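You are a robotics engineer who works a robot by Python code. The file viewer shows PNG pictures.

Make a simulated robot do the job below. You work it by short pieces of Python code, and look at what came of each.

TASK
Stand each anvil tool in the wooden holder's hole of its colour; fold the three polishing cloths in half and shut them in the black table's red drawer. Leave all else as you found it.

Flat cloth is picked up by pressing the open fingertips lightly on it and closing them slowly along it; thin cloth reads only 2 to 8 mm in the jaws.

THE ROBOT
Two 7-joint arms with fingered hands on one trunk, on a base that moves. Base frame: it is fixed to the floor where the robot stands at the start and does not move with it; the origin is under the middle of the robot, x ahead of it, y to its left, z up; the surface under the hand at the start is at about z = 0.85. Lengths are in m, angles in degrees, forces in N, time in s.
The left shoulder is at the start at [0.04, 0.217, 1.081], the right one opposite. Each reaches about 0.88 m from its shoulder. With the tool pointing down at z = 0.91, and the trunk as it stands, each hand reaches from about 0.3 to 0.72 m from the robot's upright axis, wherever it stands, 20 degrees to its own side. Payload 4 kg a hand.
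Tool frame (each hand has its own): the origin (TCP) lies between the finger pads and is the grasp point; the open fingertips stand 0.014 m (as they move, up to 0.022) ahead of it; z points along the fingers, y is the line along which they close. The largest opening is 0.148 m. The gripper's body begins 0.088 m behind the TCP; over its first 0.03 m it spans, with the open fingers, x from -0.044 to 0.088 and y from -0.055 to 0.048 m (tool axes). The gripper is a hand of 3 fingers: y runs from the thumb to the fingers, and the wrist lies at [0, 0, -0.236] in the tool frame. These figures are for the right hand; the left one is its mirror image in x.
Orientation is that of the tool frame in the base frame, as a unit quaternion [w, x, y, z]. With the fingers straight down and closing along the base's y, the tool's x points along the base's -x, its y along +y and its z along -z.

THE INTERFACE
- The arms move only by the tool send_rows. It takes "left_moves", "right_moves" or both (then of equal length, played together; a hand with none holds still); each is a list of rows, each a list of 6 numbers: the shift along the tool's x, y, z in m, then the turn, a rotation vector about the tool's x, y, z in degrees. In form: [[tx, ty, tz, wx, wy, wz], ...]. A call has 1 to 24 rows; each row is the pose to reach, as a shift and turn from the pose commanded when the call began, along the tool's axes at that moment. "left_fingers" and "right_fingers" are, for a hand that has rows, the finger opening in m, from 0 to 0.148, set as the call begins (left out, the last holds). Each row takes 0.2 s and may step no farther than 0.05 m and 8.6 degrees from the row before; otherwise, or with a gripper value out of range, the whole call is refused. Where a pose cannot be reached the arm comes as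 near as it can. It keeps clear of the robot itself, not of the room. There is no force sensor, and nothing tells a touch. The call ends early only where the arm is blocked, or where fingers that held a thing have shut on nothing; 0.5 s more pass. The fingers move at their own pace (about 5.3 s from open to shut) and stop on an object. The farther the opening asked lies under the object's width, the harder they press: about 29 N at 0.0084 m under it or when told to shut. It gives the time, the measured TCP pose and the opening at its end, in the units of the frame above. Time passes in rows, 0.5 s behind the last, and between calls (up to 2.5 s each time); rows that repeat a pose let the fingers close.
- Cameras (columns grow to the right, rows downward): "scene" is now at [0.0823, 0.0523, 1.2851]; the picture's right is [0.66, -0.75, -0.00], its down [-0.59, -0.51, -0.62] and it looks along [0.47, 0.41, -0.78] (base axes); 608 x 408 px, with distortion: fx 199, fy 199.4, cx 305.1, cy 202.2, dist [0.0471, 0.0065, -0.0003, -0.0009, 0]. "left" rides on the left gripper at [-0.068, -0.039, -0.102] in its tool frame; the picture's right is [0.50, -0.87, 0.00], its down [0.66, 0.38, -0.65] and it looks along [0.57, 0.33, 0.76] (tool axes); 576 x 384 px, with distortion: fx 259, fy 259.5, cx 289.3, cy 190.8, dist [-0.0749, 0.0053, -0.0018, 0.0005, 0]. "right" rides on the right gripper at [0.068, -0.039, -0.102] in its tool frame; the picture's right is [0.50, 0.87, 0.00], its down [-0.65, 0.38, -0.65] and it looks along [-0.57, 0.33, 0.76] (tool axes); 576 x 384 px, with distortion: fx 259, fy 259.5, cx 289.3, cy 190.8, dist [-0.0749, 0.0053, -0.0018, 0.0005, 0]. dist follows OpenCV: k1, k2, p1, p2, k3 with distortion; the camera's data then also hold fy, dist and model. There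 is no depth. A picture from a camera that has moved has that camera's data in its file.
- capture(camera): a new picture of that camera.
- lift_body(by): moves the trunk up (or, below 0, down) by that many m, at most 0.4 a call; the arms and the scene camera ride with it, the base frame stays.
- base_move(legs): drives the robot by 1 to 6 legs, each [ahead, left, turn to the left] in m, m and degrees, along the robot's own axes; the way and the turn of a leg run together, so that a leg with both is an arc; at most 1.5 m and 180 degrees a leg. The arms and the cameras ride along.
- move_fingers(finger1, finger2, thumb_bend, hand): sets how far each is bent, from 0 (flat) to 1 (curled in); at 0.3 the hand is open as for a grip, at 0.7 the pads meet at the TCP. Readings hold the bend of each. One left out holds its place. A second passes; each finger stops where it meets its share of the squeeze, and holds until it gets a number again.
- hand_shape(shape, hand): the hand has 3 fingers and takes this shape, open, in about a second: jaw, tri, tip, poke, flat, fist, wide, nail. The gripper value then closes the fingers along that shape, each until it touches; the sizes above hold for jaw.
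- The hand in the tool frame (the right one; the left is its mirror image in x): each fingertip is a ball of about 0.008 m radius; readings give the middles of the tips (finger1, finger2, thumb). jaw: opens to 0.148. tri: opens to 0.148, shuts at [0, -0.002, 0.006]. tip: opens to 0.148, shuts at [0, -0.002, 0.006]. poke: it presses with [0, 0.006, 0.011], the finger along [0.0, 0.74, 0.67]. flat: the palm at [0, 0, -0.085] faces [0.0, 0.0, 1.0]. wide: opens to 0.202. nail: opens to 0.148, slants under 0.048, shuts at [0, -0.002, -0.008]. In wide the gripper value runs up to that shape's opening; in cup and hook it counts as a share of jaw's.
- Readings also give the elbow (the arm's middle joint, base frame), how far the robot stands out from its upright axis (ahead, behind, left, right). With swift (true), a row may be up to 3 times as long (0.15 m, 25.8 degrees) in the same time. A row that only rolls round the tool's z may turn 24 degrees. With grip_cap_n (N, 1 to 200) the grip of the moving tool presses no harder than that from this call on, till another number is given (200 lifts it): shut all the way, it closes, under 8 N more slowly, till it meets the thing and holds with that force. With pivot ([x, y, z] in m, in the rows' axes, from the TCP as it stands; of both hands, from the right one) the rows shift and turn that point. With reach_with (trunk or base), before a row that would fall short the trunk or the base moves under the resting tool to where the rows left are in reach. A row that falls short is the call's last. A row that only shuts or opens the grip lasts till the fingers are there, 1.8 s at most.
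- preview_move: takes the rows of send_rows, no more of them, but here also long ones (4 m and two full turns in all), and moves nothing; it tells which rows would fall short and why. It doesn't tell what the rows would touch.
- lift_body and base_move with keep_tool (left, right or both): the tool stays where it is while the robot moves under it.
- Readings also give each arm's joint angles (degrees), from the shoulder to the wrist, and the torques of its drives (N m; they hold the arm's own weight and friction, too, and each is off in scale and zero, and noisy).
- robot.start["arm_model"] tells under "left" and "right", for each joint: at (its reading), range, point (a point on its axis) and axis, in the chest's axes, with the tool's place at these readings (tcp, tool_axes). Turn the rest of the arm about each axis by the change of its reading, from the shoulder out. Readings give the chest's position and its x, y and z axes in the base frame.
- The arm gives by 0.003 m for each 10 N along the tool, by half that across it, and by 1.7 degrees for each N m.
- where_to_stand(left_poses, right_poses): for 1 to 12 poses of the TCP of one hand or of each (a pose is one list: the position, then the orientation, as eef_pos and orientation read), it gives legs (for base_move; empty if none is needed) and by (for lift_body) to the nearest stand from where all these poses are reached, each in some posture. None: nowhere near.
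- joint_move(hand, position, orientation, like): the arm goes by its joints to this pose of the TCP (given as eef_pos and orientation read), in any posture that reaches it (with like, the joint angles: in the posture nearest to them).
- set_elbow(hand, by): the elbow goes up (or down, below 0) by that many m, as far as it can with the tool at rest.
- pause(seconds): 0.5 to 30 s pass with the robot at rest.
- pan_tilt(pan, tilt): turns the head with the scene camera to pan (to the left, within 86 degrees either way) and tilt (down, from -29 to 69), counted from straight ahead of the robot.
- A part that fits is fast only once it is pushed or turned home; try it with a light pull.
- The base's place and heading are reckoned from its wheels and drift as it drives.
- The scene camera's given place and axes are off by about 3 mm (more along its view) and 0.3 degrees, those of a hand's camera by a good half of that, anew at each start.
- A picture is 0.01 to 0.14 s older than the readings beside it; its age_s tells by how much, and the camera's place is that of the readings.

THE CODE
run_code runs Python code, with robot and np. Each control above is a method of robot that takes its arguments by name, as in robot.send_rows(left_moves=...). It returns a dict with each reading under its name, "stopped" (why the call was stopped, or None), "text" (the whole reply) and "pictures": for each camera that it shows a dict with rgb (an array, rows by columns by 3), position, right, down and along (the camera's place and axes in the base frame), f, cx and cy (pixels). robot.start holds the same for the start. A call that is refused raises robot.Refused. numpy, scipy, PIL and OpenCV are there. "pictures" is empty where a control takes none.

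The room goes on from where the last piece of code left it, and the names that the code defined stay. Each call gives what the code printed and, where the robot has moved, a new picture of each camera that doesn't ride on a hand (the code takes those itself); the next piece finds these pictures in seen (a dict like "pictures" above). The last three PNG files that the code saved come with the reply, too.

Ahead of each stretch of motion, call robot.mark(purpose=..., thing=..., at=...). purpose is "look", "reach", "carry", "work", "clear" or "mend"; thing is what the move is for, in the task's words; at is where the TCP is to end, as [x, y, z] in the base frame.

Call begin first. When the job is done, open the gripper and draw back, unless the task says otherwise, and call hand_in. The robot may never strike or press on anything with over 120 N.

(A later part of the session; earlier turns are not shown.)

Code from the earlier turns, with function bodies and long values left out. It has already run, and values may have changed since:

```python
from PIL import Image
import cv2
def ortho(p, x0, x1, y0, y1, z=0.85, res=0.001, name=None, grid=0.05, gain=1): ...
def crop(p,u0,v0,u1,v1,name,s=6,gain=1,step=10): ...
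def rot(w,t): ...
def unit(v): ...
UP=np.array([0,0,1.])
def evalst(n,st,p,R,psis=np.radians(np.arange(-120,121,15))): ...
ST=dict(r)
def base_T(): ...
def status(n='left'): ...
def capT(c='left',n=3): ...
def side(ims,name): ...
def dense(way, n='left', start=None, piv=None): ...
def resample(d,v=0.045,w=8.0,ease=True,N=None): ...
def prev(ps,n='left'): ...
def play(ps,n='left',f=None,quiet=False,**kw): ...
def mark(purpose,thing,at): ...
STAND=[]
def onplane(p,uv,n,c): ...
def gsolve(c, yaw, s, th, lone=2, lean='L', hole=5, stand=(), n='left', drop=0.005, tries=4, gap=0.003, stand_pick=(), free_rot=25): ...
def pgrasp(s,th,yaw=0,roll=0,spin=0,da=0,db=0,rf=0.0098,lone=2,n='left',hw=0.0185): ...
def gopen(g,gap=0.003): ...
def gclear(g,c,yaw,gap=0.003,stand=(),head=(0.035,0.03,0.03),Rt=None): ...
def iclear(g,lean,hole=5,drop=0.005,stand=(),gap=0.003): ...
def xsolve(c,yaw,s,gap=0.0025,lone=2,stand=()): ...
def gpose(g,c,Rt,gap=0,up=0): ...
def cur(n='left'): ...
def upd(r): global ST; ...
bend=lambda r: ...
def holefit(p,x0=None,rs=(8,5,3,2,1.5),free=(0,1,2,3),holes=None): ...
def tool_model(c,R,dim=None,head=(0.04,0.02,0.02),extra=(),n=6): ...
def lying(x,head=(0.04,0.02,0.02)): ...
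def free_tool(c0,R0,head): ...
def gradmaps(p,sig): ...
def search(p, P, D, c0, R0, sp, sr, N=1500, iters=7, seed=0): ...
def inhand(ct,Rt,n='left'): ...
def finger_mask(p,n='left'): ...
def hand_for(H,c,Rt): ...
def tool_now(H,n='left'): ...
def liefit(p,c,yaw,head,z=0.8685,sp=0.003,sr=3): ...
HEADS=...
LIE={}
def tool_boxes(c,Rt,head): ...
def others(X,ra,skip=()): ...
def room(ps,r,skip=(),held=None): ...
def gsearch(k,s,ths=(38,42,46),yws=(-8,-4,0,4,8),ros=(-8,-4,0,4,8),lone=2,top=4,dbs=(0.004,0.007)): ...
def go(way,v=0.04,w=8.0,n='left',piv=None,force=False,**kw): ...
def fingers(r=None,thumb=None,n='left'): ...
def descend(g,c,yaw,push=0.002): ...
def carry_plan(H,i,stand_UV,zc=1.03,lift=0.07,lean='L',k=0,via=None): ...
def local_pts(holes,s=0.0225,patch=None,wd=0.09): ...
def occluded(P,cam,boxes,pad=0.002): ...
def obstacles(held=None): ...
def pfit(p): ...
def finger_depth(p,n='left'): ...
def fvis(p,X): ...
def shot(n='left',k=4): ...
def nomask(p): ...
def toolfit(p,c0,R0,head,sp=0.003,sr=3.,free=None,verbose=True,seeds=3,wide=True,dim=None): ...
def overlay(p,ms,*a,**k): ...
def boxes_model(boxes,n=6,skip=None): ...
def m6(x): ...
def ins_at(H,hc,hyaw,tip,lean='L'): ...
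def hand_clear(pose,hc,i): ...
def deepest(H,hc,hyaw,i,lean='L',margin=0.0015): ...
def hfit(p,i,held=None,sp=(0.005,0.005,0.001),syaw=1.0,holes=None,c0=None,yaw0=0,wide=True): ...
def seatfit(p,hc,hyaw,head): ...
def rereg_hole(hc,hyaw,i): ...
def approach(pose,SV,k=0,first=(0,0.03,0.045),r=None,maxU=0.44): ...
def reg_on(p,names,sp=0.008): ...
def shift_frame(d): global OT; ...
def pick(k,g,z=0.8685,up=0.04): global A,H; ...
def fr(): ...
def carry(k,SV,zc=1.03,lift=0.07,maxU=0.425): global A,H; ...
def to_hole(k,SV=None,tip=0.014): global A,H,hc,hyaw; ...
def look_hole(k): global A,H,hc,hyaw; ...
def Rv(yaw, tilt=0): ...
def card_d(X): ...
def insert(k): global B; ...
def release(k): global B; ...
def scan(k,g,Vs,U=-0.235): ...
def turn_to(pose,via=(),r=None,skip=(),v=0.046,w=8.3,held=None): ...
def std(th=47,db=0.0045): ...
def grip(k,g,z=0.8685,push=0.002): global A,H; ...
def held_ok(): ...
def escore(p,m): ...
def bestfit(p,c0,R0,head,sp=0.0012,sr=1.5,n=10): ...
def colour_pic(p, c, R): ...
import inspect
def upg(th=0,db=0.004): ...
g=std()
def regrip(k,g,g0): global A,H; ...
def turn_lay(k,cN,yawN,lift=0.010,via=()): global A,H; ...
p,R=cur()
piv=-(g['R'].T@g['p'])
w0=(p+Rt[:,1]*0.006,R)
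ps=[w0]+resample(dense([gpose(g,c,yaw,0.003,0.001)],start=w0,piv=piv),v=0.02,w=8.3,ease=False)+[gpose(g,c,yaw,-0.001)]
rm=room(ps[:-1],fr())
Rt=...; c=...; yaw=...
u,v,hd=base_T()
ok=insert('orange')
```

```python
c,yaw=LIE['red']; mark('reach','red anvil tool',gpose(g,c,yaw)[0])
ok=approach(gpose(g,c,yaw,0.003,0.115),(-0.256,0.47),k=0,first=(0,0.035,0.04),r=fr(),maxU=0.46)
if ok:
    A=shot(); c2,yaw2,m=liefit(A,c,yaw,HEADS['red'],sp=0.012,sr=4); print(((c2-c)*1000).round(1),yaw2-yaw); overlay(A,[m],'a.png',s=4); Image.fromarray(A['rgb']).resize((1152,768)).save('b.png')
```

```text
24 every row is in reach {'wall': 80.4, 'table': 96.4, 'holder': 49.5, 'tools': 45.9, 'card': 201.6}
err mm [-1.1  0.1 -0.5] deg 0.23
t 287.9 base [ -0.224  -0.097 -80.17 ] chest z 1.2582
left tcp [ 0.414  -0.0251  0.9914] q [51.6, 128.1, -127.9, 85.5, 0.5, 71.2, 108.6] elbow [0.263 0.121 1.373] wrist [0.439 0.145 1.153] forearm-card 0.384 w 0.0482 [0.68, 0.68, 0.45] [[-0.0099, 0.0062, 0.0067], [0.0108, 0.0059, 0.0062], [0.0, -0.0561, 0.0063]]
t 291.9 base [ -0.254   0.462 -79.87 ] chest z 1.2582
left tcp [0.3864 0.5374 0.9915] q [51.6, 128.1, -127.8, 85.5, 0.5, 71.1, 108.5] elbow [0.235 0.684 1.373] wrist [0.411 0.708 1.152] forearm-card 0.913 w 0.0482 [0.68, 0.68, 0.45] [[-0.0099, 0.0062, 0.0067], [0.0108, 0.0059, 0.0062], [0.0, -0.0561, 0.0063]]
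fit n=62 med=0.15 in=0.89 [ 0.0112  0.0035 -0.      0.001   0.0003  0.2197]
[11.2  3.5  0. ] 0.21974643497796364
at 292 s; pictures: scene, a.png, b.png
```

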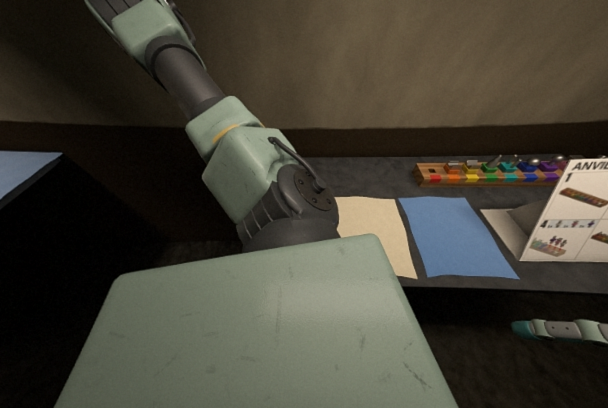

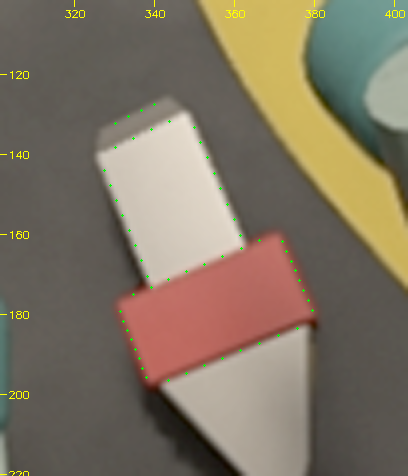

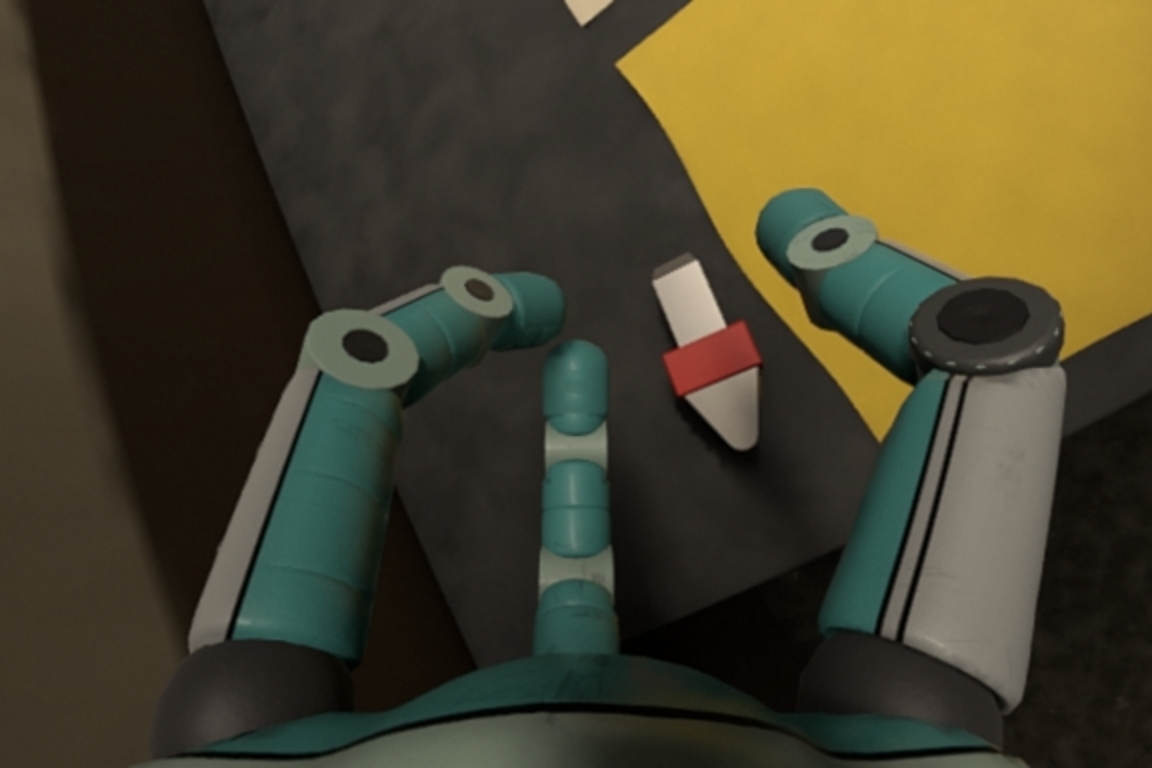

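```python
c,yaw=c2,yaw2; LIE['red']=(c,yaw)
r=descend(g,c,yaw,0.0)
if r and not r['stopped']:
    A=shot(); c,yaw,m=liefit(A,c,yaw,HEADS['red'],sp=0.002,sr=2); im0=overlay(A,[m],s=3); d=rot(UP,-np.radians(yaw))@(cur()[0]-gpose(g,c,yaw)[0]); print('off',(d*1000).round(1),yaw); LIE['red']=(c,yaw)
    if abs(d[0])<0.0025 and abs(d[1])<0.004:
        fingers(r=[0.0100,0.0100],thumb=0.025); held_ok()
        A=shot(); ct,Rt,m=toolfit(A,c,rot(UP,np.radians(yaw)),HEADS['red'],sp=0.002,sr=2); H=inhand(ct,Rt); side([im0,overlay(A,[m],s=3)],'a.png'); del LIE['red']
    else: side([im0],'a.png')
```

```text
err mm [-0.7 -0.9  0.4] deg 0.11
t 294.2 base [ -0.254   0.462 -79.87 ] chest z 1.2579
left tcp [0.3906 0.5451 0.8773] q [83.5, 125.5, -146.1, 72.1, -13.1, 67.2, 114.9] elbow [0.235 0.711 1.257] wrist [0.415 0.716 1.038] forearm-card 0.918 w 0.0482 [0.68, 0.68, 0.45] [[-0.0099, 0.0062, 0.0067], [0.0108, 0.0059, 0.0062], [0.0, -0.0561, 0.0063]]
fit n=72 med=0.15 in=0.92 [ 0.0003 -0.0001 -0.      0.0006 -0.0009 -0.4244]
off [-0.3  0.   0. ] -98.7074386539062
fingers 0.0338 [[-0.0096, 0.0114, 0.0074], [0.0099, 0.0106, 0.007], [-0.0002, -0.0373, 0.0079]]
held True 0.0338 [0.0114 0.0106]
fit n=73 med=0.21 in=0.86 [ 0.007  -0.0009  0.0013  0.604   0.5799  0.7516]
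tool [0.377  0.5444 0.8698] axis [-0.138 -0.99  -0.01 ] b [-0.012 -0.008  1.   ] tips in tool [[7.6, 24.2, 9.5], [-5.8, 23.3, -4.6], [1.3, -24.6, 2.8]]
at 295 s; pictures: scene, a.png
```

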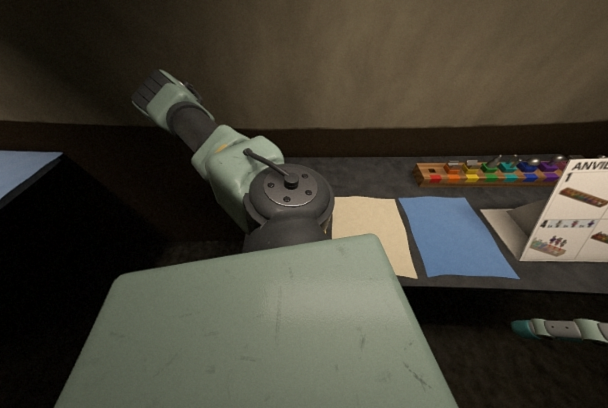

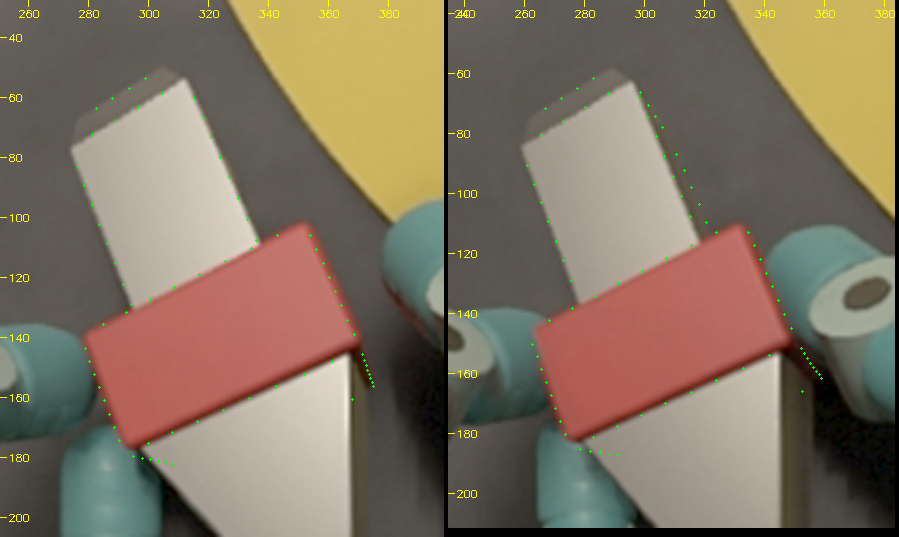

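```python
SV=(-0.24,0.17)
ok=carry('red',SV,zc=1.0,lift=0.09)
if ok and held_ok(): to_hole('red',SV,tip=0.02)
```

```text
-1 27 left hand would fall short: row 10, 11, 12, 13, 14 (row 10: joint 1, 7 at its end (1 is at {'wall': 77.0, 'table': 82.4, 'holder': 240.0, 'tools': 321.5, 'card': 437.8} None
0 26 every row is in reach {'wall': 106.2, 'table': 81.0, 'holder': 240.0, 'tools': 321.5, 'card': 437.8} (24, array([ 55., 111., -87., 106., -60.,  23.,  42.]))
err mm [ 0.6 -1.3  0. ] deg 0.37
t 301.8 base [ -0.254   0.462 -79.87 ] chest z 1.2581
left tcp [0.3977 0.2279 1.0044] q [64.3, 112.5, -91.6, 107.5, -69.7, 26.4, 48.8] elbow [0.294 0.621 1.307] wrist [0.394 0.388 1.178] forearm-card 0.612 w 0.0338 [0.66, 0.66, 0.57] [[-0.0096, 0.0114, 0.0074], [0.0107, 0.0115, 0.0074], [-0.0002, -0.0373, 0.0079]]
fit n=70 med=0.18 in=0.84 [-0.0003 -0.0019 -0.0009 -0.6596 -1.7181  0.6847]
tool [0.4113 0.2188 0.9992] axis [-0.013  0.027 -1.   ] b [-0.017  0.999  0.027] tips in tool [[7.4, 23.6, 11.5], [-6.8, 24.0, -3.1], [0.3, -25.0, 4.4]]
held True 0.0338 [0.0114 0.0115]
arm over card 0.168
t 304.9 base [ -0.232   0.181 -79.67 ] chest z 1.2581
left tcp [ 0.4152 -0.049   1.0051] q [64.6, 112.6, -91.8, 107.5, -69.5, 26.6, 48.0] elbow [0.308 0.344 1.306] wrist [0.411 0.111 1.178] forearm-card 0.363 w 0.0338 [0.66, 0.66, 0.57] [[-0.0096, 0.0114, 0.0074], [0.0107, 0.0115, 0.0074], [-0.0002, -0.0373, 0.0079]]
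err mm [-1.1 -0.8 -0.2] deg 0.27
t 305.9 base [ -0.232   0.181 -79.67 ] chest z 1.2581
left tcp [ 0.4105 -0.0572  0.9756] q [67.5, 109.9, -98.8, 106.3, -65.7, 21.0, 44.2] elbow [0.315 0.333 1.292] wrist [0.408 0.107 1.145] forearm-card 0.354 w 0.0338 [0.66, 0.66, 0.57] [[-0.0096, 0.0114, 0.0074], [0.0107, 0.0115, 0.0074], [-0.0002, -0.0373, 0.0079]]
fit n=71 med=0.25 in=0.86 [ 0.0001 -0.0001 -0.0001 -0.4399  0.0578  0.0922]
tool [ 0.4241 -0.0666  0.9709] axis [-0.003  0.004 -1.   ] b [-0.006  1.     0.004] tips in tool [[7.3, 23.6, 11.8], [-6.8, 24.1, -2.8], [0.2, -24.9, 4.4]]
fit n=65 med=0.18 in=1.00 [ 0.0098  0.0041 -0.0005  0.5678]
hole [ 0.4338 -0.066   0.9005] 0.57 tip [ 0.4239 -0.0664  0.9209]
at 306 s; pictures: scene, a.png
```

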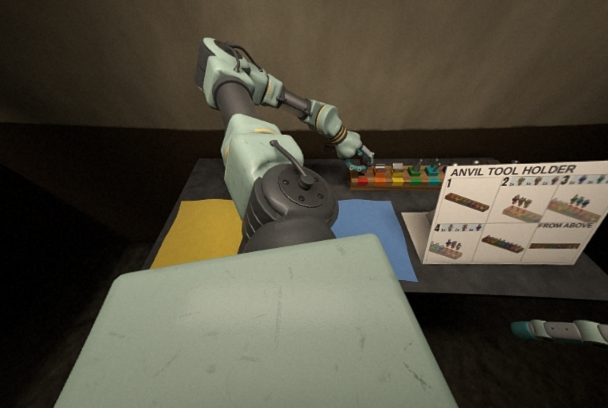

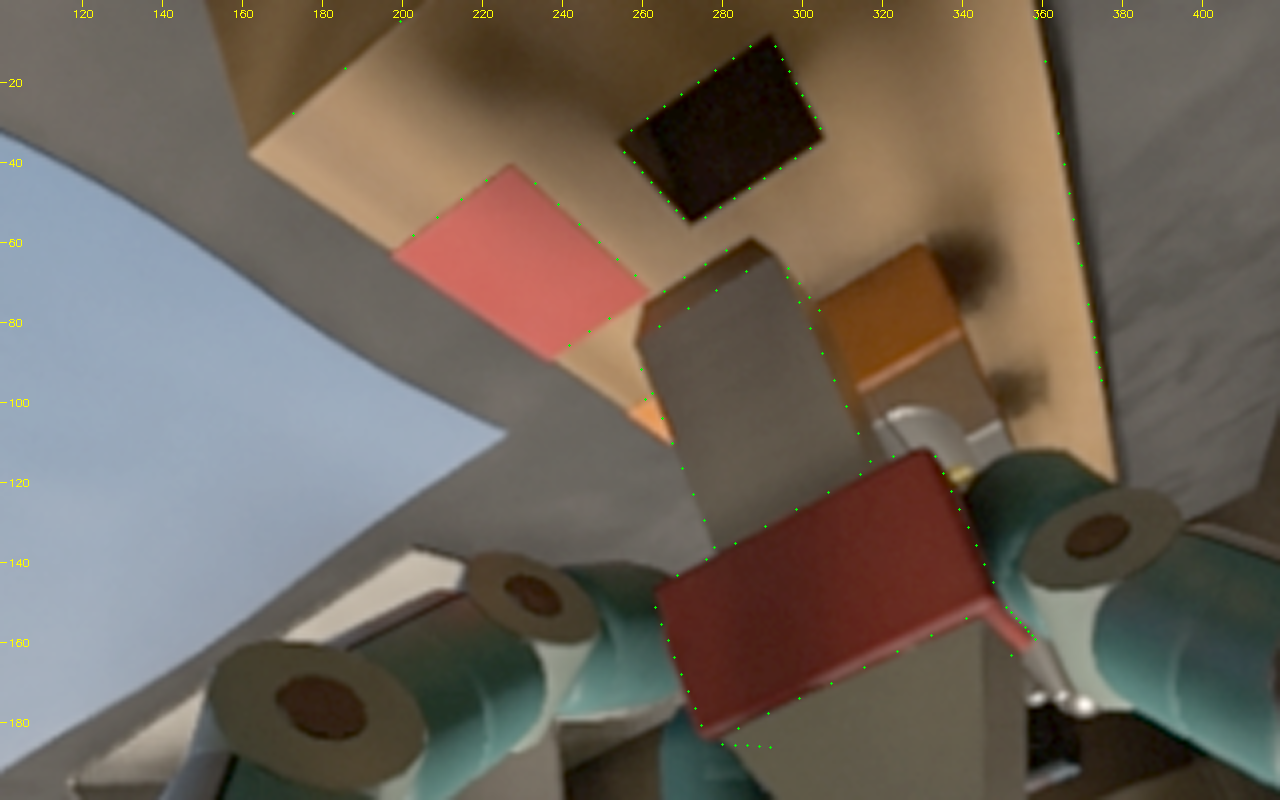

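```python
ok=insert('red'); print(ok)
if ok:
    release('red'); print(STAND,base_T())
```

```text
to -0.031 every row is in reach
err mm [-1.  -1.4 -0.1] deg 0.41
t 308.4 base [ -0.232   0.181 -79.67 ] chest z 1.2581
left tcp [ 0.4202 -0.0575  0.9243] q [77.9, 105.8, -114.6, 100.5, -54.7, 15.7, 32.2] elbow [0.323 0.317 1.262] wrist [0.415 0.107 1.093] forearm-card 0.356 w 0.0338 [0.66, 0.66, 0.57] [[-0.0096, 0.0114, 0.0074], [0.0107, 0.0115, 0.0074], [-0.0002, -0.0373, 0.0079]]
fit n=51 med=0.31 in=0.84 [ 0.0004  0.0011  0.0005 -0.7678  0.6424 -0.442 ]
collar from hole mm [ 0.6  0.3 19.6]
True
fingers 0.0536 [[-0.0093, 0.0075, 0.007], [0.0101, 0.0067, 0.0067], [0.0006, -0.0602, 0.0073]]
err mm [ 1.8 -1.3 -0.5] deg 0.27
t 311.5 base [ -0.232   0.181 -79.67 ] chest z 1.2581
left tcp [ 0.4158 -0.0186  0.9652] q [74.1, 114.2, -106.9, 105.6, -57.2, 22.0, 30.7] elbow [0.301 0.361 1.284] wrist [0.411 0.146 1.133] forearm-card 0.389 w 0.0475 [0.68, 0.68, 0.44] [[-0.0103, 0.0047, 0.0061], [0.0102, 0.0063, 0.0053], [-0.0003, -0.0569, 0.0066]]
fit n=43 med=0.12 in=1.00 [-0.      0.0008  0.0003 -0.1686]
fit n=51 med=0.09 in=0.96 [ 0.001  -0.0002 -0.001  -0.8745]
seat offset mm [ 1.  -0.2 -1. ] yaw -0.9
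[8, 7, 6, 5, 4, 3, 2, 1, 0] (np.float64(-0.240017065937317), np.float64(0.18037613483768405), np.float64(-80.06936038831893))
at 312 s; pictures: scene, a.png, b.png
```

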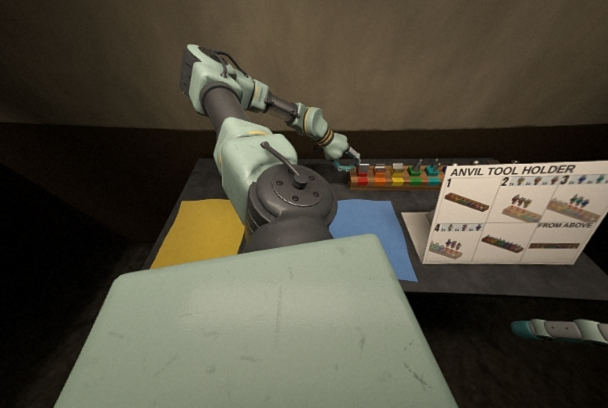

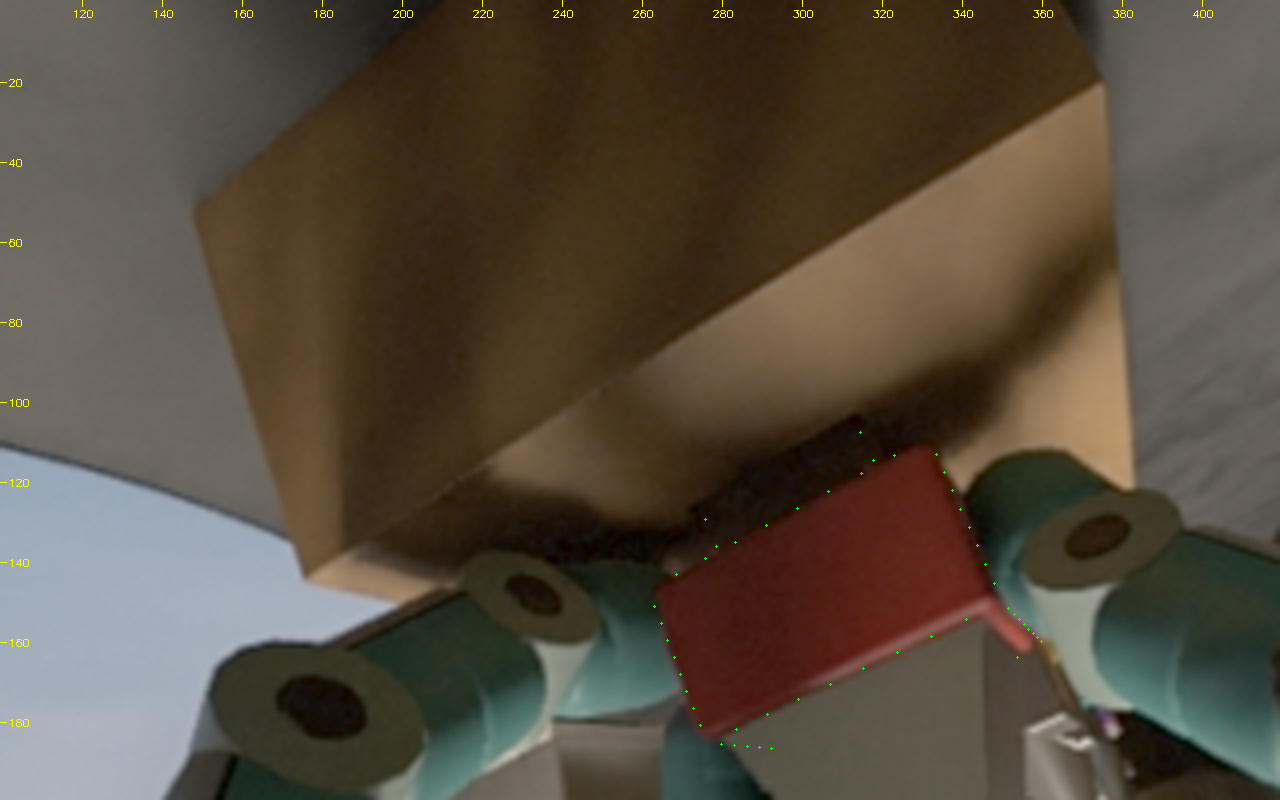

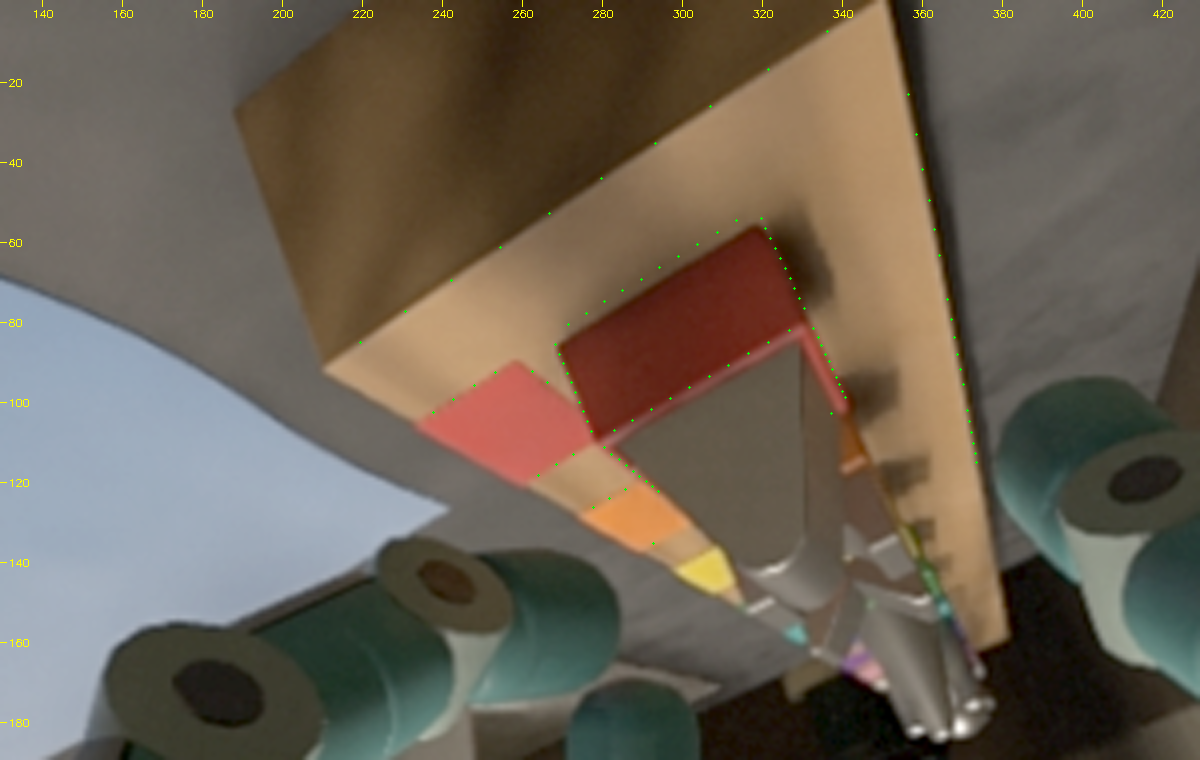

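```python
s=robot.start
for k in s:
    if k not in('pictures','arm_model','text'): print(k,s[k])
print()
for k in ST:
    if k not in('pictures','text'): print(k,ST[k])
print(s['arm_model']['left'])
Rr=capT('right',2); Image.fromarray((255*(Rr['rgb']/255.)**0.6).astype(np.uint8)).resize((1152,768)).save('a.png')
```

```text
stopped None
t 0.0
left_eef_pos [0.4367, 0.478, 0.9596]
left_orientation [-0.001, 0.0, 1.0, -0.001]
left_gripper_width 0.148
left_shape jaw
left_bend [0.3, 0.3, 0.3]
left_fingertips [[-0.0716, 0.0406, 0.0061], [0.0718, 0.0414, 0.0064], [0.001, -0.0824, 0.0066]]
left_joint angles [-26.3, 125.4, 14.4, 94.5, -84.1, 87.0, -102.8]
left_joint torques [10.07, 13.71, 5.74, -5.04, 0.19, -0.2, -0.03]
left_elbow [0.162, 0.51, 1.263]
right_eef_pos [0.3817, 0.028, 0.9847]
right_orientation [-0.002, 0.001, 1.0, 0.0]
right_gripper_width 0.148
right_shape jaw
right_bend [0.3, 0.3, 0.3]
right_fingertips [[0.0711, 0.0408, 0.0062], [-0.0715, 0.0409, 0.0058], [0.0004, -0.0817, 0.0061]]
right_joint angles [104.1, 9.8, -79.6, 106.4, -114.4, 121.0, 147.7]
right_joint torques [15.15, 0.91, 6.11, -2.68, 0.26, -0.12, 0.19]
right_elbow [0.393, -0.249, 1.176]
trunk travel left (down, up) [-0.251, 0.255]
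robot x, y, heading [0.0017, -0.0005, -0.0]
stands out [0.53, 0.28, 0.59, 0.31]
chest position [0.0043, 0.0021, 1.0803]
chest axes [[1.0, 0.0, -0.004], [0.0, 1.0, -0.0019], [0.004, 0.0019, 1.0]]
head pan, tilt [41.0, 51.2]

stopped None
t 311.5
left_eef_pos [0.7851, 0.1225, 0.9652]
left_orientation [0.232, 0.712, -0.591, 0.299]
left_gripper_width 0.0475
left_shape fingers
left_bend [0.68, 0.68, 0.44]
left_fingertips [[-0.0103, 0.0047, 0.0061], [0.0102, 0.0063, 0.0053], [-0.0003, -0.0569, 0.0066]]
left_joint angles [74.1, 114.2, -106.9, 105.6, -57.2, 22.0, 30.7]
left_joint torques [-1.16, 6.87, 6.03, -2.04, 0.37, -0.44, -0.11]
left_elbow [0.601, 0.474, 1.284]
right_eef_pos [0.2717, -0.1532, 1.1631]
right_orientation [-0.002, 0.565, 0.825, 0.001]
right_gripper_width 0.148
right_shape jaw
right_bend [0.3, 0.3, 0.3]
right_fingertips [[0.0711, 0.0408, 0.0062], [-0.0715, 0.0409, 0.0058], [0.0004, -0.0817, 0.0061]]
right_joint angles [104.1, 10.1, -79.7, 106.1, -114.4, 121.2, 147.1]
right_joint torques [14.83, 0.3, 6.85, -2.03, 0.31, -0.02, 0.3]
right_elbow [0.016, -0.263, 1.353]
left joints allow a turn about the tool's z of [210.0, -260.0]
trunk travel left (down, up) [-0.429, 0.077]
robot x, y, heading [0.1113, 0.196, -68.8]
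stands out [0.47, 0.28, 0.69, 0.31]
chest position [0.1115, 0.1915, 1.2581]
chest axes [[0.3635, -0.9316, -0.0033], [0.9316, 0.3635, -0.0025], [0.0035, -0.0022, 1.0]]
head pan, tilt [80.1, 51.9]
{'at': [-26.26, 125.41, 14.42, 94.55, -84.08, 86.98, -102.82], 'range': [[-66.0, 170.0], [-23.0, 147.0], [-147.0, 147.0], [2.0, 144.0], [-164.0, 164.0], [-164.0, 164.0], [-172.0, 172.0]], 'point': [[0.0357, 0.1443, 0.0013], [0.0356, 0.2145, 0.0014], [0.0635, 0.3036, 0.0586], [0.1573, 0.5074, 0.1848], [0.2505, 0.513, 0.1747], [0.4273, 0.4737, 0.1211], [0.4277, 0.4739, 0.0661]], 'axis': [[0.0, -1.0, -0.0019], [0.8986, 0.0009, -0.4388], [-0.2542, -0.814, -0.5222], [-0.1226, 0.5627, -0.8175], [-0.9362, 0.2079, 0.2835], [-0.1954, 0.8434, 0.5005], [-0.007, -0.002, 1.0]], 'slides': [False, False, False, False, False, False, False], 'tcp': [0.429, 0.4742, -0.1146], 'tool_axes': [[-1.0, 0.0004, -0.007], [0.0003, 1.0, 0.002], [0.007, 0.002, -1.0]]}
at 312 s; pictures: a.png
```

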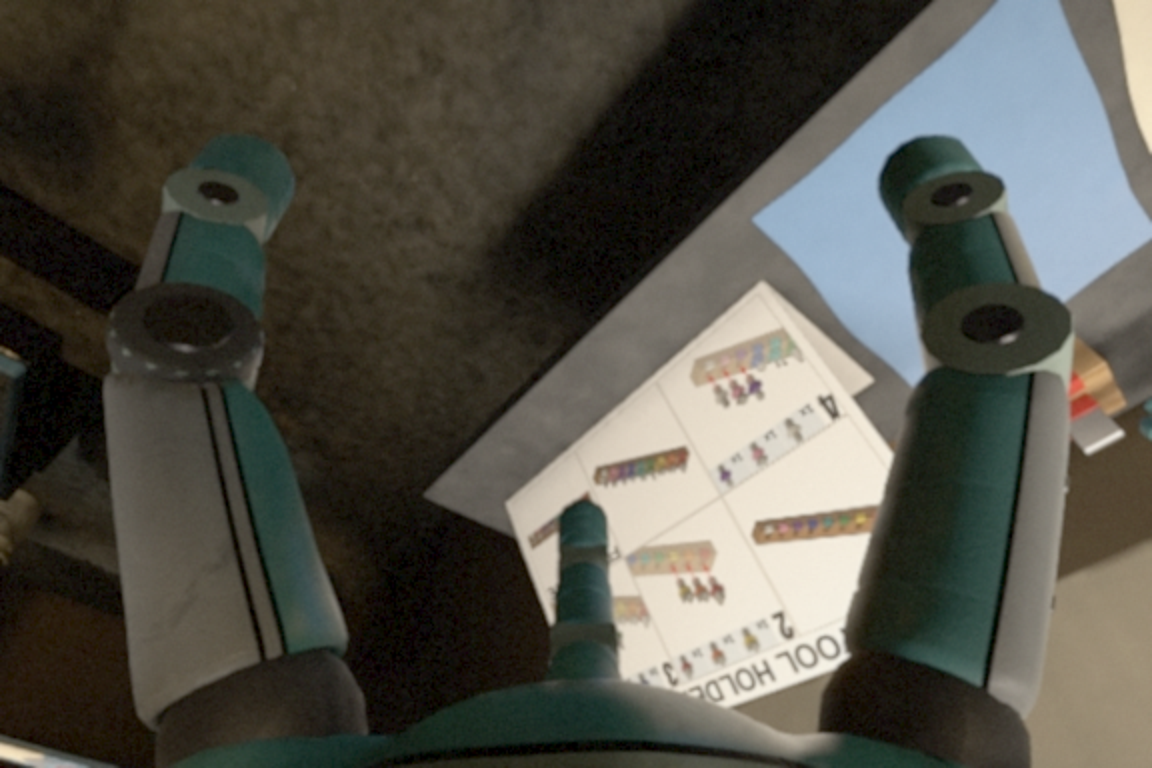

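```python
def Rf(tilt,roll=0,yaw=0):
    # hand pointing along +U, tilted down by tilt; roll 0: thumb below
    t=np.radians(tilt); z=np.array([np.cos(t),0,-np.sin(t)]); y=np.array([np.sin(t),0,np.cos(t)]); return rot(UP,np.radians(yaw))@np.array([np.cross(y,z),y,z]).T@rot(UP,np.radians(roll))
def bestq(n,st,p,R,psi=(-125,126)):
    so=evalst(n,st,np.array(p,float),R,np.radians(np.arange(*psi,5)))
    if not so: return None
    return max(so,key=lambda s:min(s['mg'],25)-abs(s['psi']+(45 if n=='left' else -45))*0.1)
def fmt(s): return 'none' if s is None else 'mg%2.0f psi%4.0f %s'%(s['mg'],s['psi'],s['q'].round().astype(int).tolist())
for cz in(1.05,1.15):
  for roll in(0,180):
    print('cz',cz,'roll',roll)
    for U in(-0.03,-0.16,-0.29): print('   ',U,fmt(bestq('left',(-0.53,0.03,0,cz),[U,0.355,0.772],Rf(30,roll))))
print()
for n,sg in(('left',1),('right',-1)):
    for yaw in(180,135,90,45,0,-45,-90,-135):
        print(n,yaw,' | '.join(fmt(bestq(n,(-0.55,0.3,0,1.12),[U,0.3+sg*0.105,z],Rv(yaw*sg))) for U,z in((0.055,0.864),(-0.15,1.06),(-0.2,0.74))))
```

```text
cz 1.05 roll 0
    -0.03 mg12 psi -60 [95, 66, -135, 132, 12, -73, 132]
    -0.16 none
    -0.29 none
cz 1.05 roll 180
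    -0.03 mg12 psi -60 [95, 66, -135, 132, 12, -73, -48]
    -0.16 none
    -0.29 none
cz 1.15 roll 0
    -0.03 mg25 psi -60 [67, 62, -119, 119, -2, -71, 135]
    -0.16 mg 9 psi -45 [50, 71, -119, 135, -13, -86, 140]
    -0.29 mg 3 psi -45 [-60, 49, -7, 141, -36, -46, 95]
cz 1.15 roll 180
    -0.03 mg25 psi -60 [67, 62, -119, 119, -2, -71, -45]
    -0.16 mg 9 psi -45 [50, 71, -119, 135, -13, -86, -40]
    -0.29 mg 3 psi -45 [-60, 49, -7, 141, -36, -46, -85]

left 180 mg26 psi -60 [101, 13, -121, 64, 138, -84, 68] | mg27 psi -55 [137, 25, -120, 111, -76, 86, -137] | mg20 psi -65 [92, 25, -125, 124, 91, -72, 124]
left 135 mg26 psi -60 [101, 13, -121, 63, 138, -84, 23] | mg12 psi -65 [130, 28, -110, 111, 152, -96, 58] | mg20 psi -65 [92, 25, -125, 124, 91, -72, 79]
left 90 mg26 psi -60 [101, 13, -121, 63, 138, -84, -22] | mg27 psi -55 [137, 25, -120, 111, -76, 86, 133] | mg20 psi -65 [92, 25, -125, 124, 91, -72, 34]
left 45 mg26 psi -60 [101, 13, -121, 63, 138, -84, -67] | mg27 psi -55 [137, 25, -120, 111, -76, 86, 88] | mg20 psi -65 [92, 25, -125, 124, 91, -72, -11]
left 0 mg26 psi -60 [101, 13, -121, 63, 138, -84, -112] | mg27 psi -55 [137, 25, -120, 111, -76, 86, 43] | mg20 psi -65 [92, 25, -125, 124, 91, -72, -56]
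left -45 mg26 psi -60 [101, 13, -121, 64, -91, 84, -26] | mg27 psi -55 [137, 25, -120, 111, -76, 86, -2] | mg20 psi -65 [92, 25, -125, 124, 91, -72, -101]
left -90 mg26 psi -60 [101, 13, -121, 64, -91, 84, -71] | mg27 psi -55 [137, 25, -120, 111, -76, 86, -47] | mg20 psi -65 [92, 25, -125, 124, 91, -72, -146]
left -135 mg26 psi -60 [101, 13, -121, 64, 138, -84, 113] | mg27 psi -55 [137, 25, -120, 111, -76, 86, -92] | mg20 psi -65 [92, 25, -125, 124, -129, 72, -51]
right 180 mg26 psi  60 [101, 12, -121, 63, 138, -84, 68] | mg27 psi  55 [137, 25, -120, 111, -76, 86, -136] | mg20 psi  65 [92, 24, -125, 124, 92, -72, 124]
right 135 mg26 psi  60 [101, 12, -121, 63, 138, -84, 23] | mg12 psi  65 [130, 28, -109, 111, 152, -96, 58] | mg20 psi  65 [92, 24, -125, 124, 92, -72, 79]
right 90 mg26 psi  60 [101, 12, -121, 63, 138, -84, -22] | mg27 psi  55 [137, 25, -120, 111, -76, 86, 134] | mg20 psi  65 [92, 24, -125, 124, 92, -72, 34]
right 45 mg26 psi  60 [101, 12, -121, 63, 138, -84, -67] | mg27 psi  55 [137, 25, -120, 111, -76, 86, 89] | mg20 psi  65 [92, 24, -125, 124, 92, -72, -11]
right 0 mg26 psi  60 [101, 12, -121, 63, 138, -84, -112] | mg27 psi  55 [137, 25, -120, 111, -76, 86, 44] | mg20 psi  65 [92, 24, -125, 124, 92, -72, -56]
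right -45 mg26 psi  60 [101, 12, -121, 63, -91, 84, -25] | mg27 psi  55 [137, 25, -120, 111, -76, 86, -1] | mg20 psi  65 [92, 24, -125, 124, 92, -72, -101]
right -90 mg26 psi  60 [101, 12, -121, 63, -91, 84, -70] | mg27 psi  55 [137, 25, -120, 111, -76, 86, -46] | mg20 psi  65 [92, 24, -125, 124, 92, -72, -146]
right -135 mg26 psi  60 [101, 12, -121, 63, 138, -84, 113] | mg27 psi  55 [137, 25, -120, 111, -76, 86, -91] | mg20 psi  65 [92, 24, -125, 124, -128, 72, -51]
at 312 s; pictures: none, as the robot has not moved
```

```python
def arcto(U,V,hd1):
    u,v,hd=base_T(); D=np.radians(hd1-hd); b=rot(UP,-np.radians(hd)-D/2)@np.array([U-u,V-v,0])/np.sinc(D/2/np.pi); return [float(b[0]),float(b[1]),float(hd1-hd)]
mark('reach','red drawer',[-0.03,0.355,0.772])
leg=arcto(-0.53,0.03,0); print(leg)
upd(robot.base_move(legs=[leg])); status()
upd(robot.pan_tilt(pan=18,tilt=52))
S=capT('scene',4); Image.fromarray((255*(S['rgb']/255.)**0.6).astype(np.uint8)).resize((1520,1020),Image.BICUBIC).save('a.png')
```

```text
[-0.13610527451701354, -0.3276895467684891, 80.06936038831893]
t 315.5 base [-0.534  0.029 -1.369] chest z 1.2581
left tcp [-0.2037  0.6256  0.9646] q [74.3, 114.2, -107.1, 105.4, -57.0, 22.2, 30.4] elbow [-0.599  0.59   1.284] wrist [-0.366  0.655  1.133] forearm-card 1.009 w 0.0479 [0.68, 0.68, 0.45] [[-0.0099, 0.0059, 0.0062], [0.0102, 0.0063, 0.0053], [-0.0003, -0.0569, 0.0066]]
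at 317 s; pictures: scene, a.png
```

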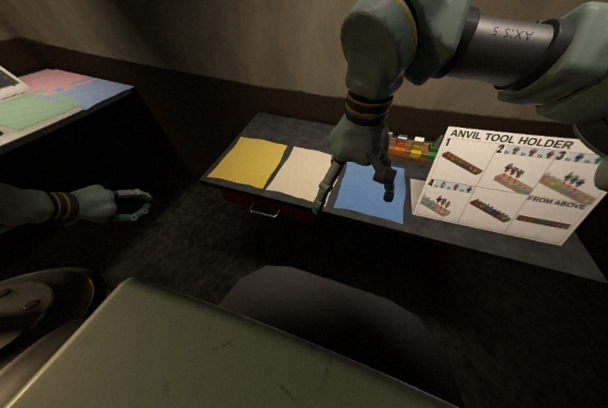

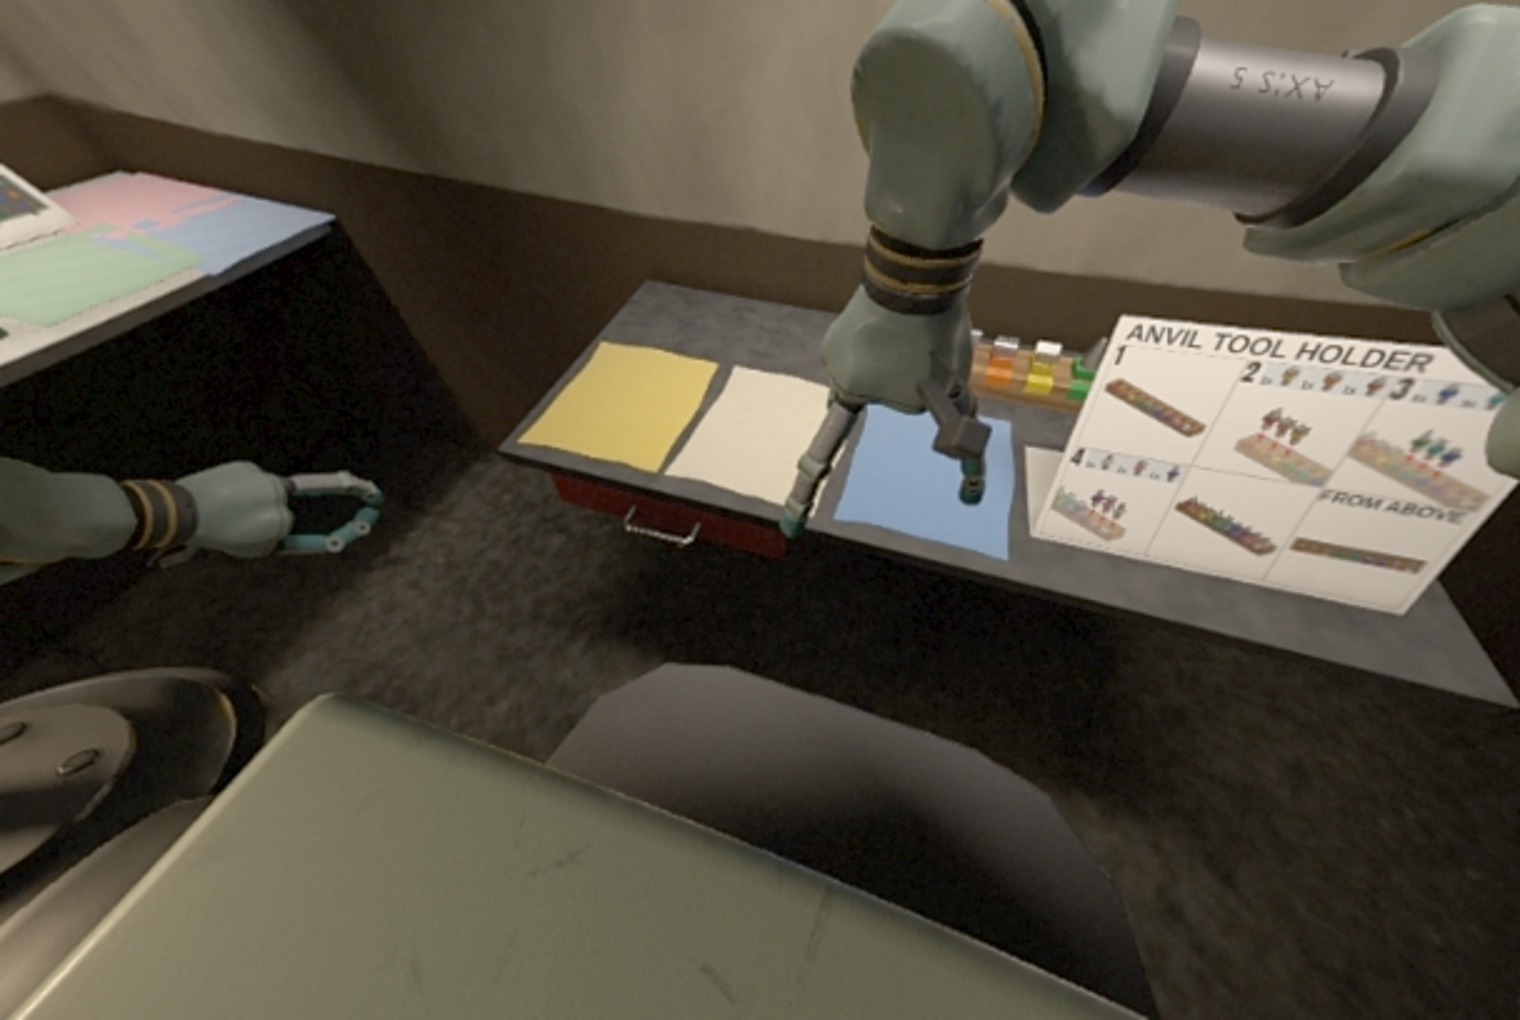

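```python
S=capT('scene',8); Rr=capT('right',4); Lc=shot()
ortho(S,-0.12,0.62,-0.75,0.72,z=0.85,res=0.001,name='a.png',grid=0.05,gain=1.6)
ortho(Rr,-0.12,0.62,-0.75,0.72,z=0.85,res=0.001,name='b.png',grid=0.05,gain=1.6)
im=cv2.resize((255*(S['rgb'][170:240,190:340]/255.)**0.5).astype(np.uint8),None,fx=9,fy=9,interpolation=cv2.INTER_CUBIC); Image.fromarray(im).save('c.png')
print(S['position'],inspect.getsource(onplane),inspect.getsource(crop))
```

```text
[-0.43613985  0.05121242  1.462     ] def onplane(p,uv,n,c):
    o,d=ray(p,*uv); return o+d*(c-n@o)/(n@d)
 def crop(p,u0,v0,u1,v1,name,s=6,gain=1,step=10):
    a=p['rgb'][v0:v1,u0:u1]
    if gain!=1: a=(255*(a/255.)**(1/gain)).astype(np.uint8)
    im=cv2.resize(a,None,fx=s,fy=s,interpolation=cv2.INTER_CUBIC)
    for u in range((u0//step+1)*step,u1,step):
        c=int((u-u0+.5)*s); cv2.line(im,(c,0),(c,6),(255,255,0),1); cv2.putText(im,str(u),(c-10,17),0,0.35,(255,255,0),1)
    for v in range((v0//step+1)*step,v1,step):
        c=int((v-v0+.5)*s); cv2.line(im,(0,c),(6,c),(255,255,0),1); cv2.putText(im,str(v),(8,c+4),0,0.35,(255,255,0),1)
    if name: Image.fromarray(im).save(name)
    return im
at 317 s; pictures: a.png, b.png, c.png
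```

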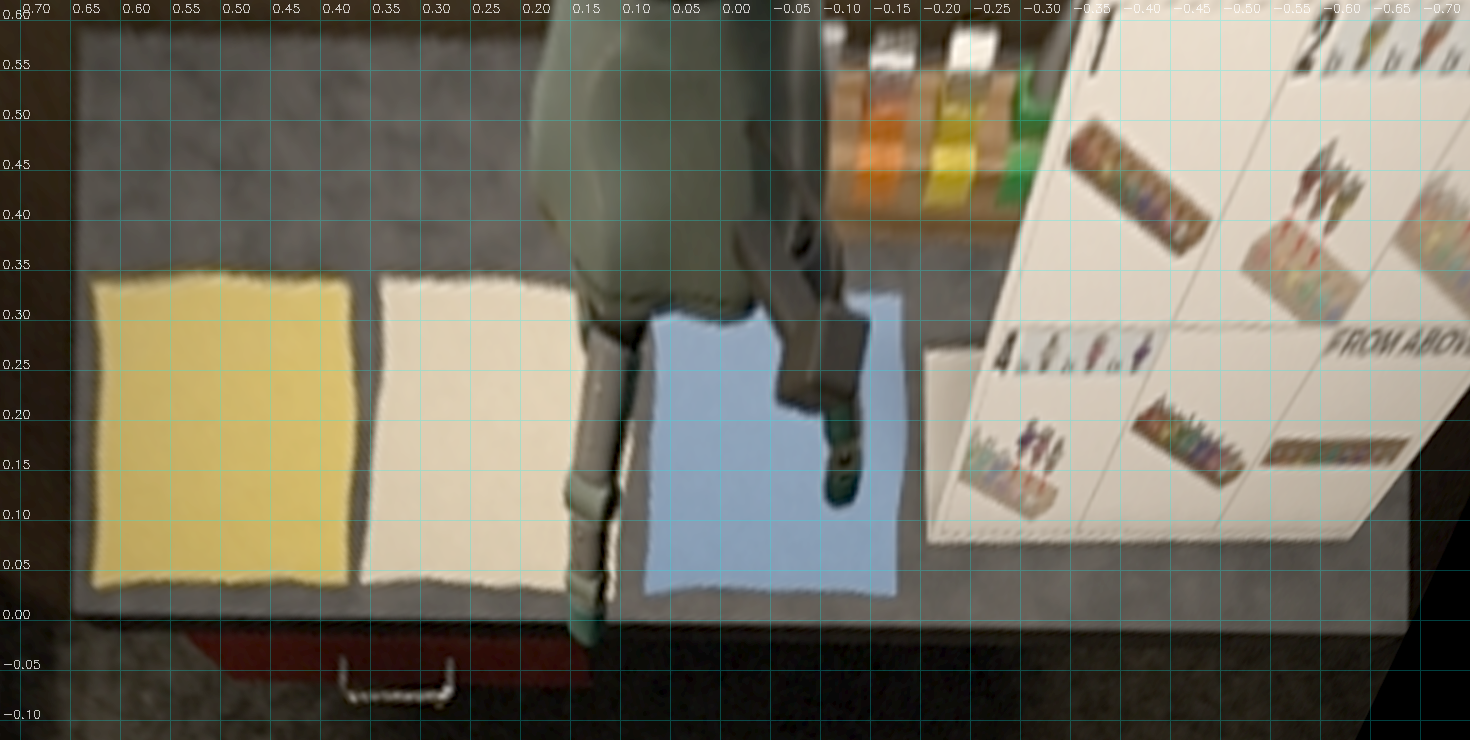

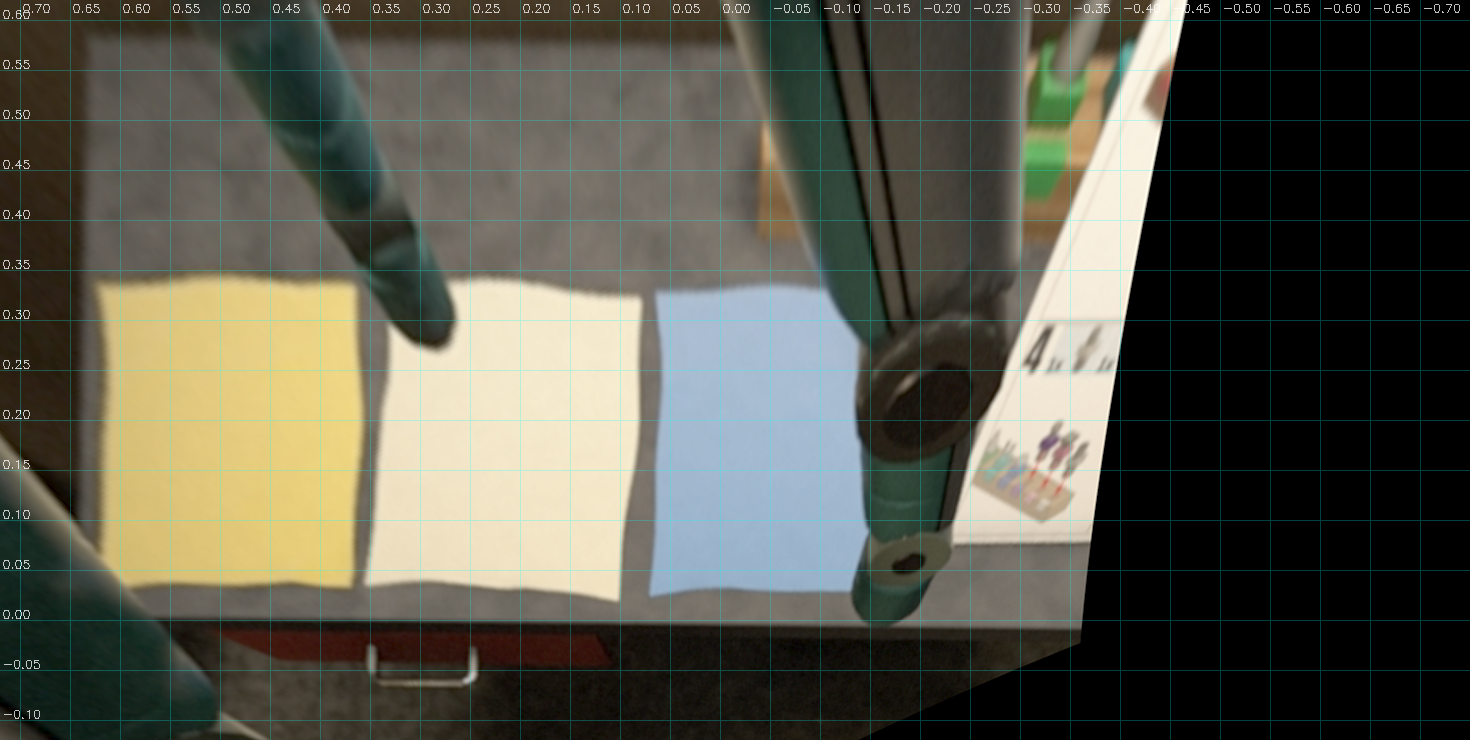

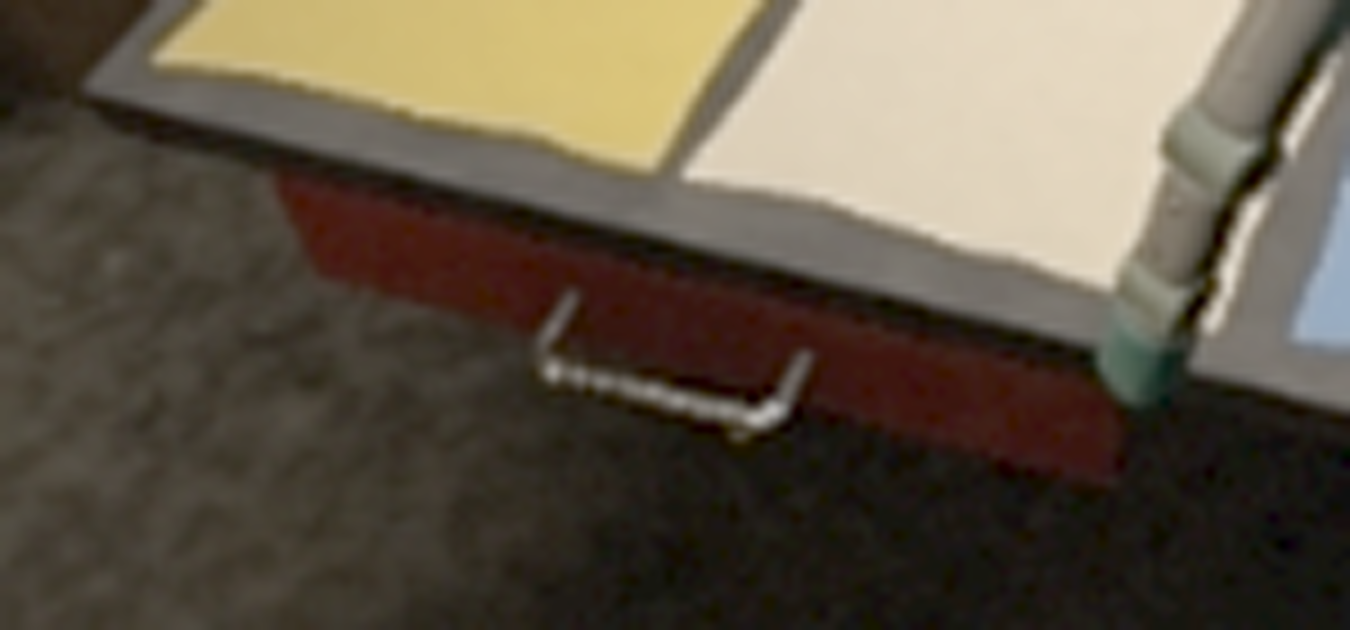

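```python
def tri2(o):
    Am=np.zeros((3,3)); b=np.zeros(3)
    for c,X in o:
        d=unit(np.array(X)-c); M=np.eye(3)-np.outer(d,d); Am+=M; b+=M@c
    return np.linalg.solve(Am,b)
cs,cr=np.array(S['position']),np.array(Rr['position']); print(cs,cr)
for nme,a,b in [('barL',(-0.077,0.375),(-0.063,0.347)),('barR',(-0.077,0.273),(-0.063,0.249)),('rootL',(-0.036,0.378),(-0.025,0.349)),('rootR',(-0.038,0.270),(-0.026,0.247)),('botL',(-0.058,0.487),(-0.04,0.44)),('botR',(-0.066,0.13),(-0.046,0.108))]:
    print(nme,tri2([(cs,[*a,0.85]),(cr,[*b,0.85])]).round(3), [ (cs+(np.array([*a,0.85])-cs)*(U-cs[0])/(a[0]-cs[0])).round(3) for U in(0.0,0.02)])
```

```text
[-0.43613985  0.05121242  1.462     ] [-0.218321    0.00627955  1.2671    ]
barL [-0.03   0.418  0.766] [array([0.   , 0.444, 0.719]), array([0.02 , 0.462, 0.685])]
barR [-0.028  0.303  0.762] [array([0.   , 0.321, 0.719]), array([0.02 , 0.333, 0.685])]
rootL [0.017 0.421 0.765] [array([0.   , 0.407, 0.795]), array([0.02 , 0.424, 0.764])]
rootR [0.016 0.299 0.763] [array([0.   , 0.291, 0.792]), array([0.02 , 0.302, 0.761])]
botL [0.017 0.574 0.724] [array([0.   , 0.554, 0.756]), array([0.02 , 0.577, 0.724])]
botR [0.011 0.144 0.718] [array([0.   , 0.144, 0.741]), array([0.02 , 0.148, 0.708])]
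at 317 s; pictures: none, as the robot has not moved
```

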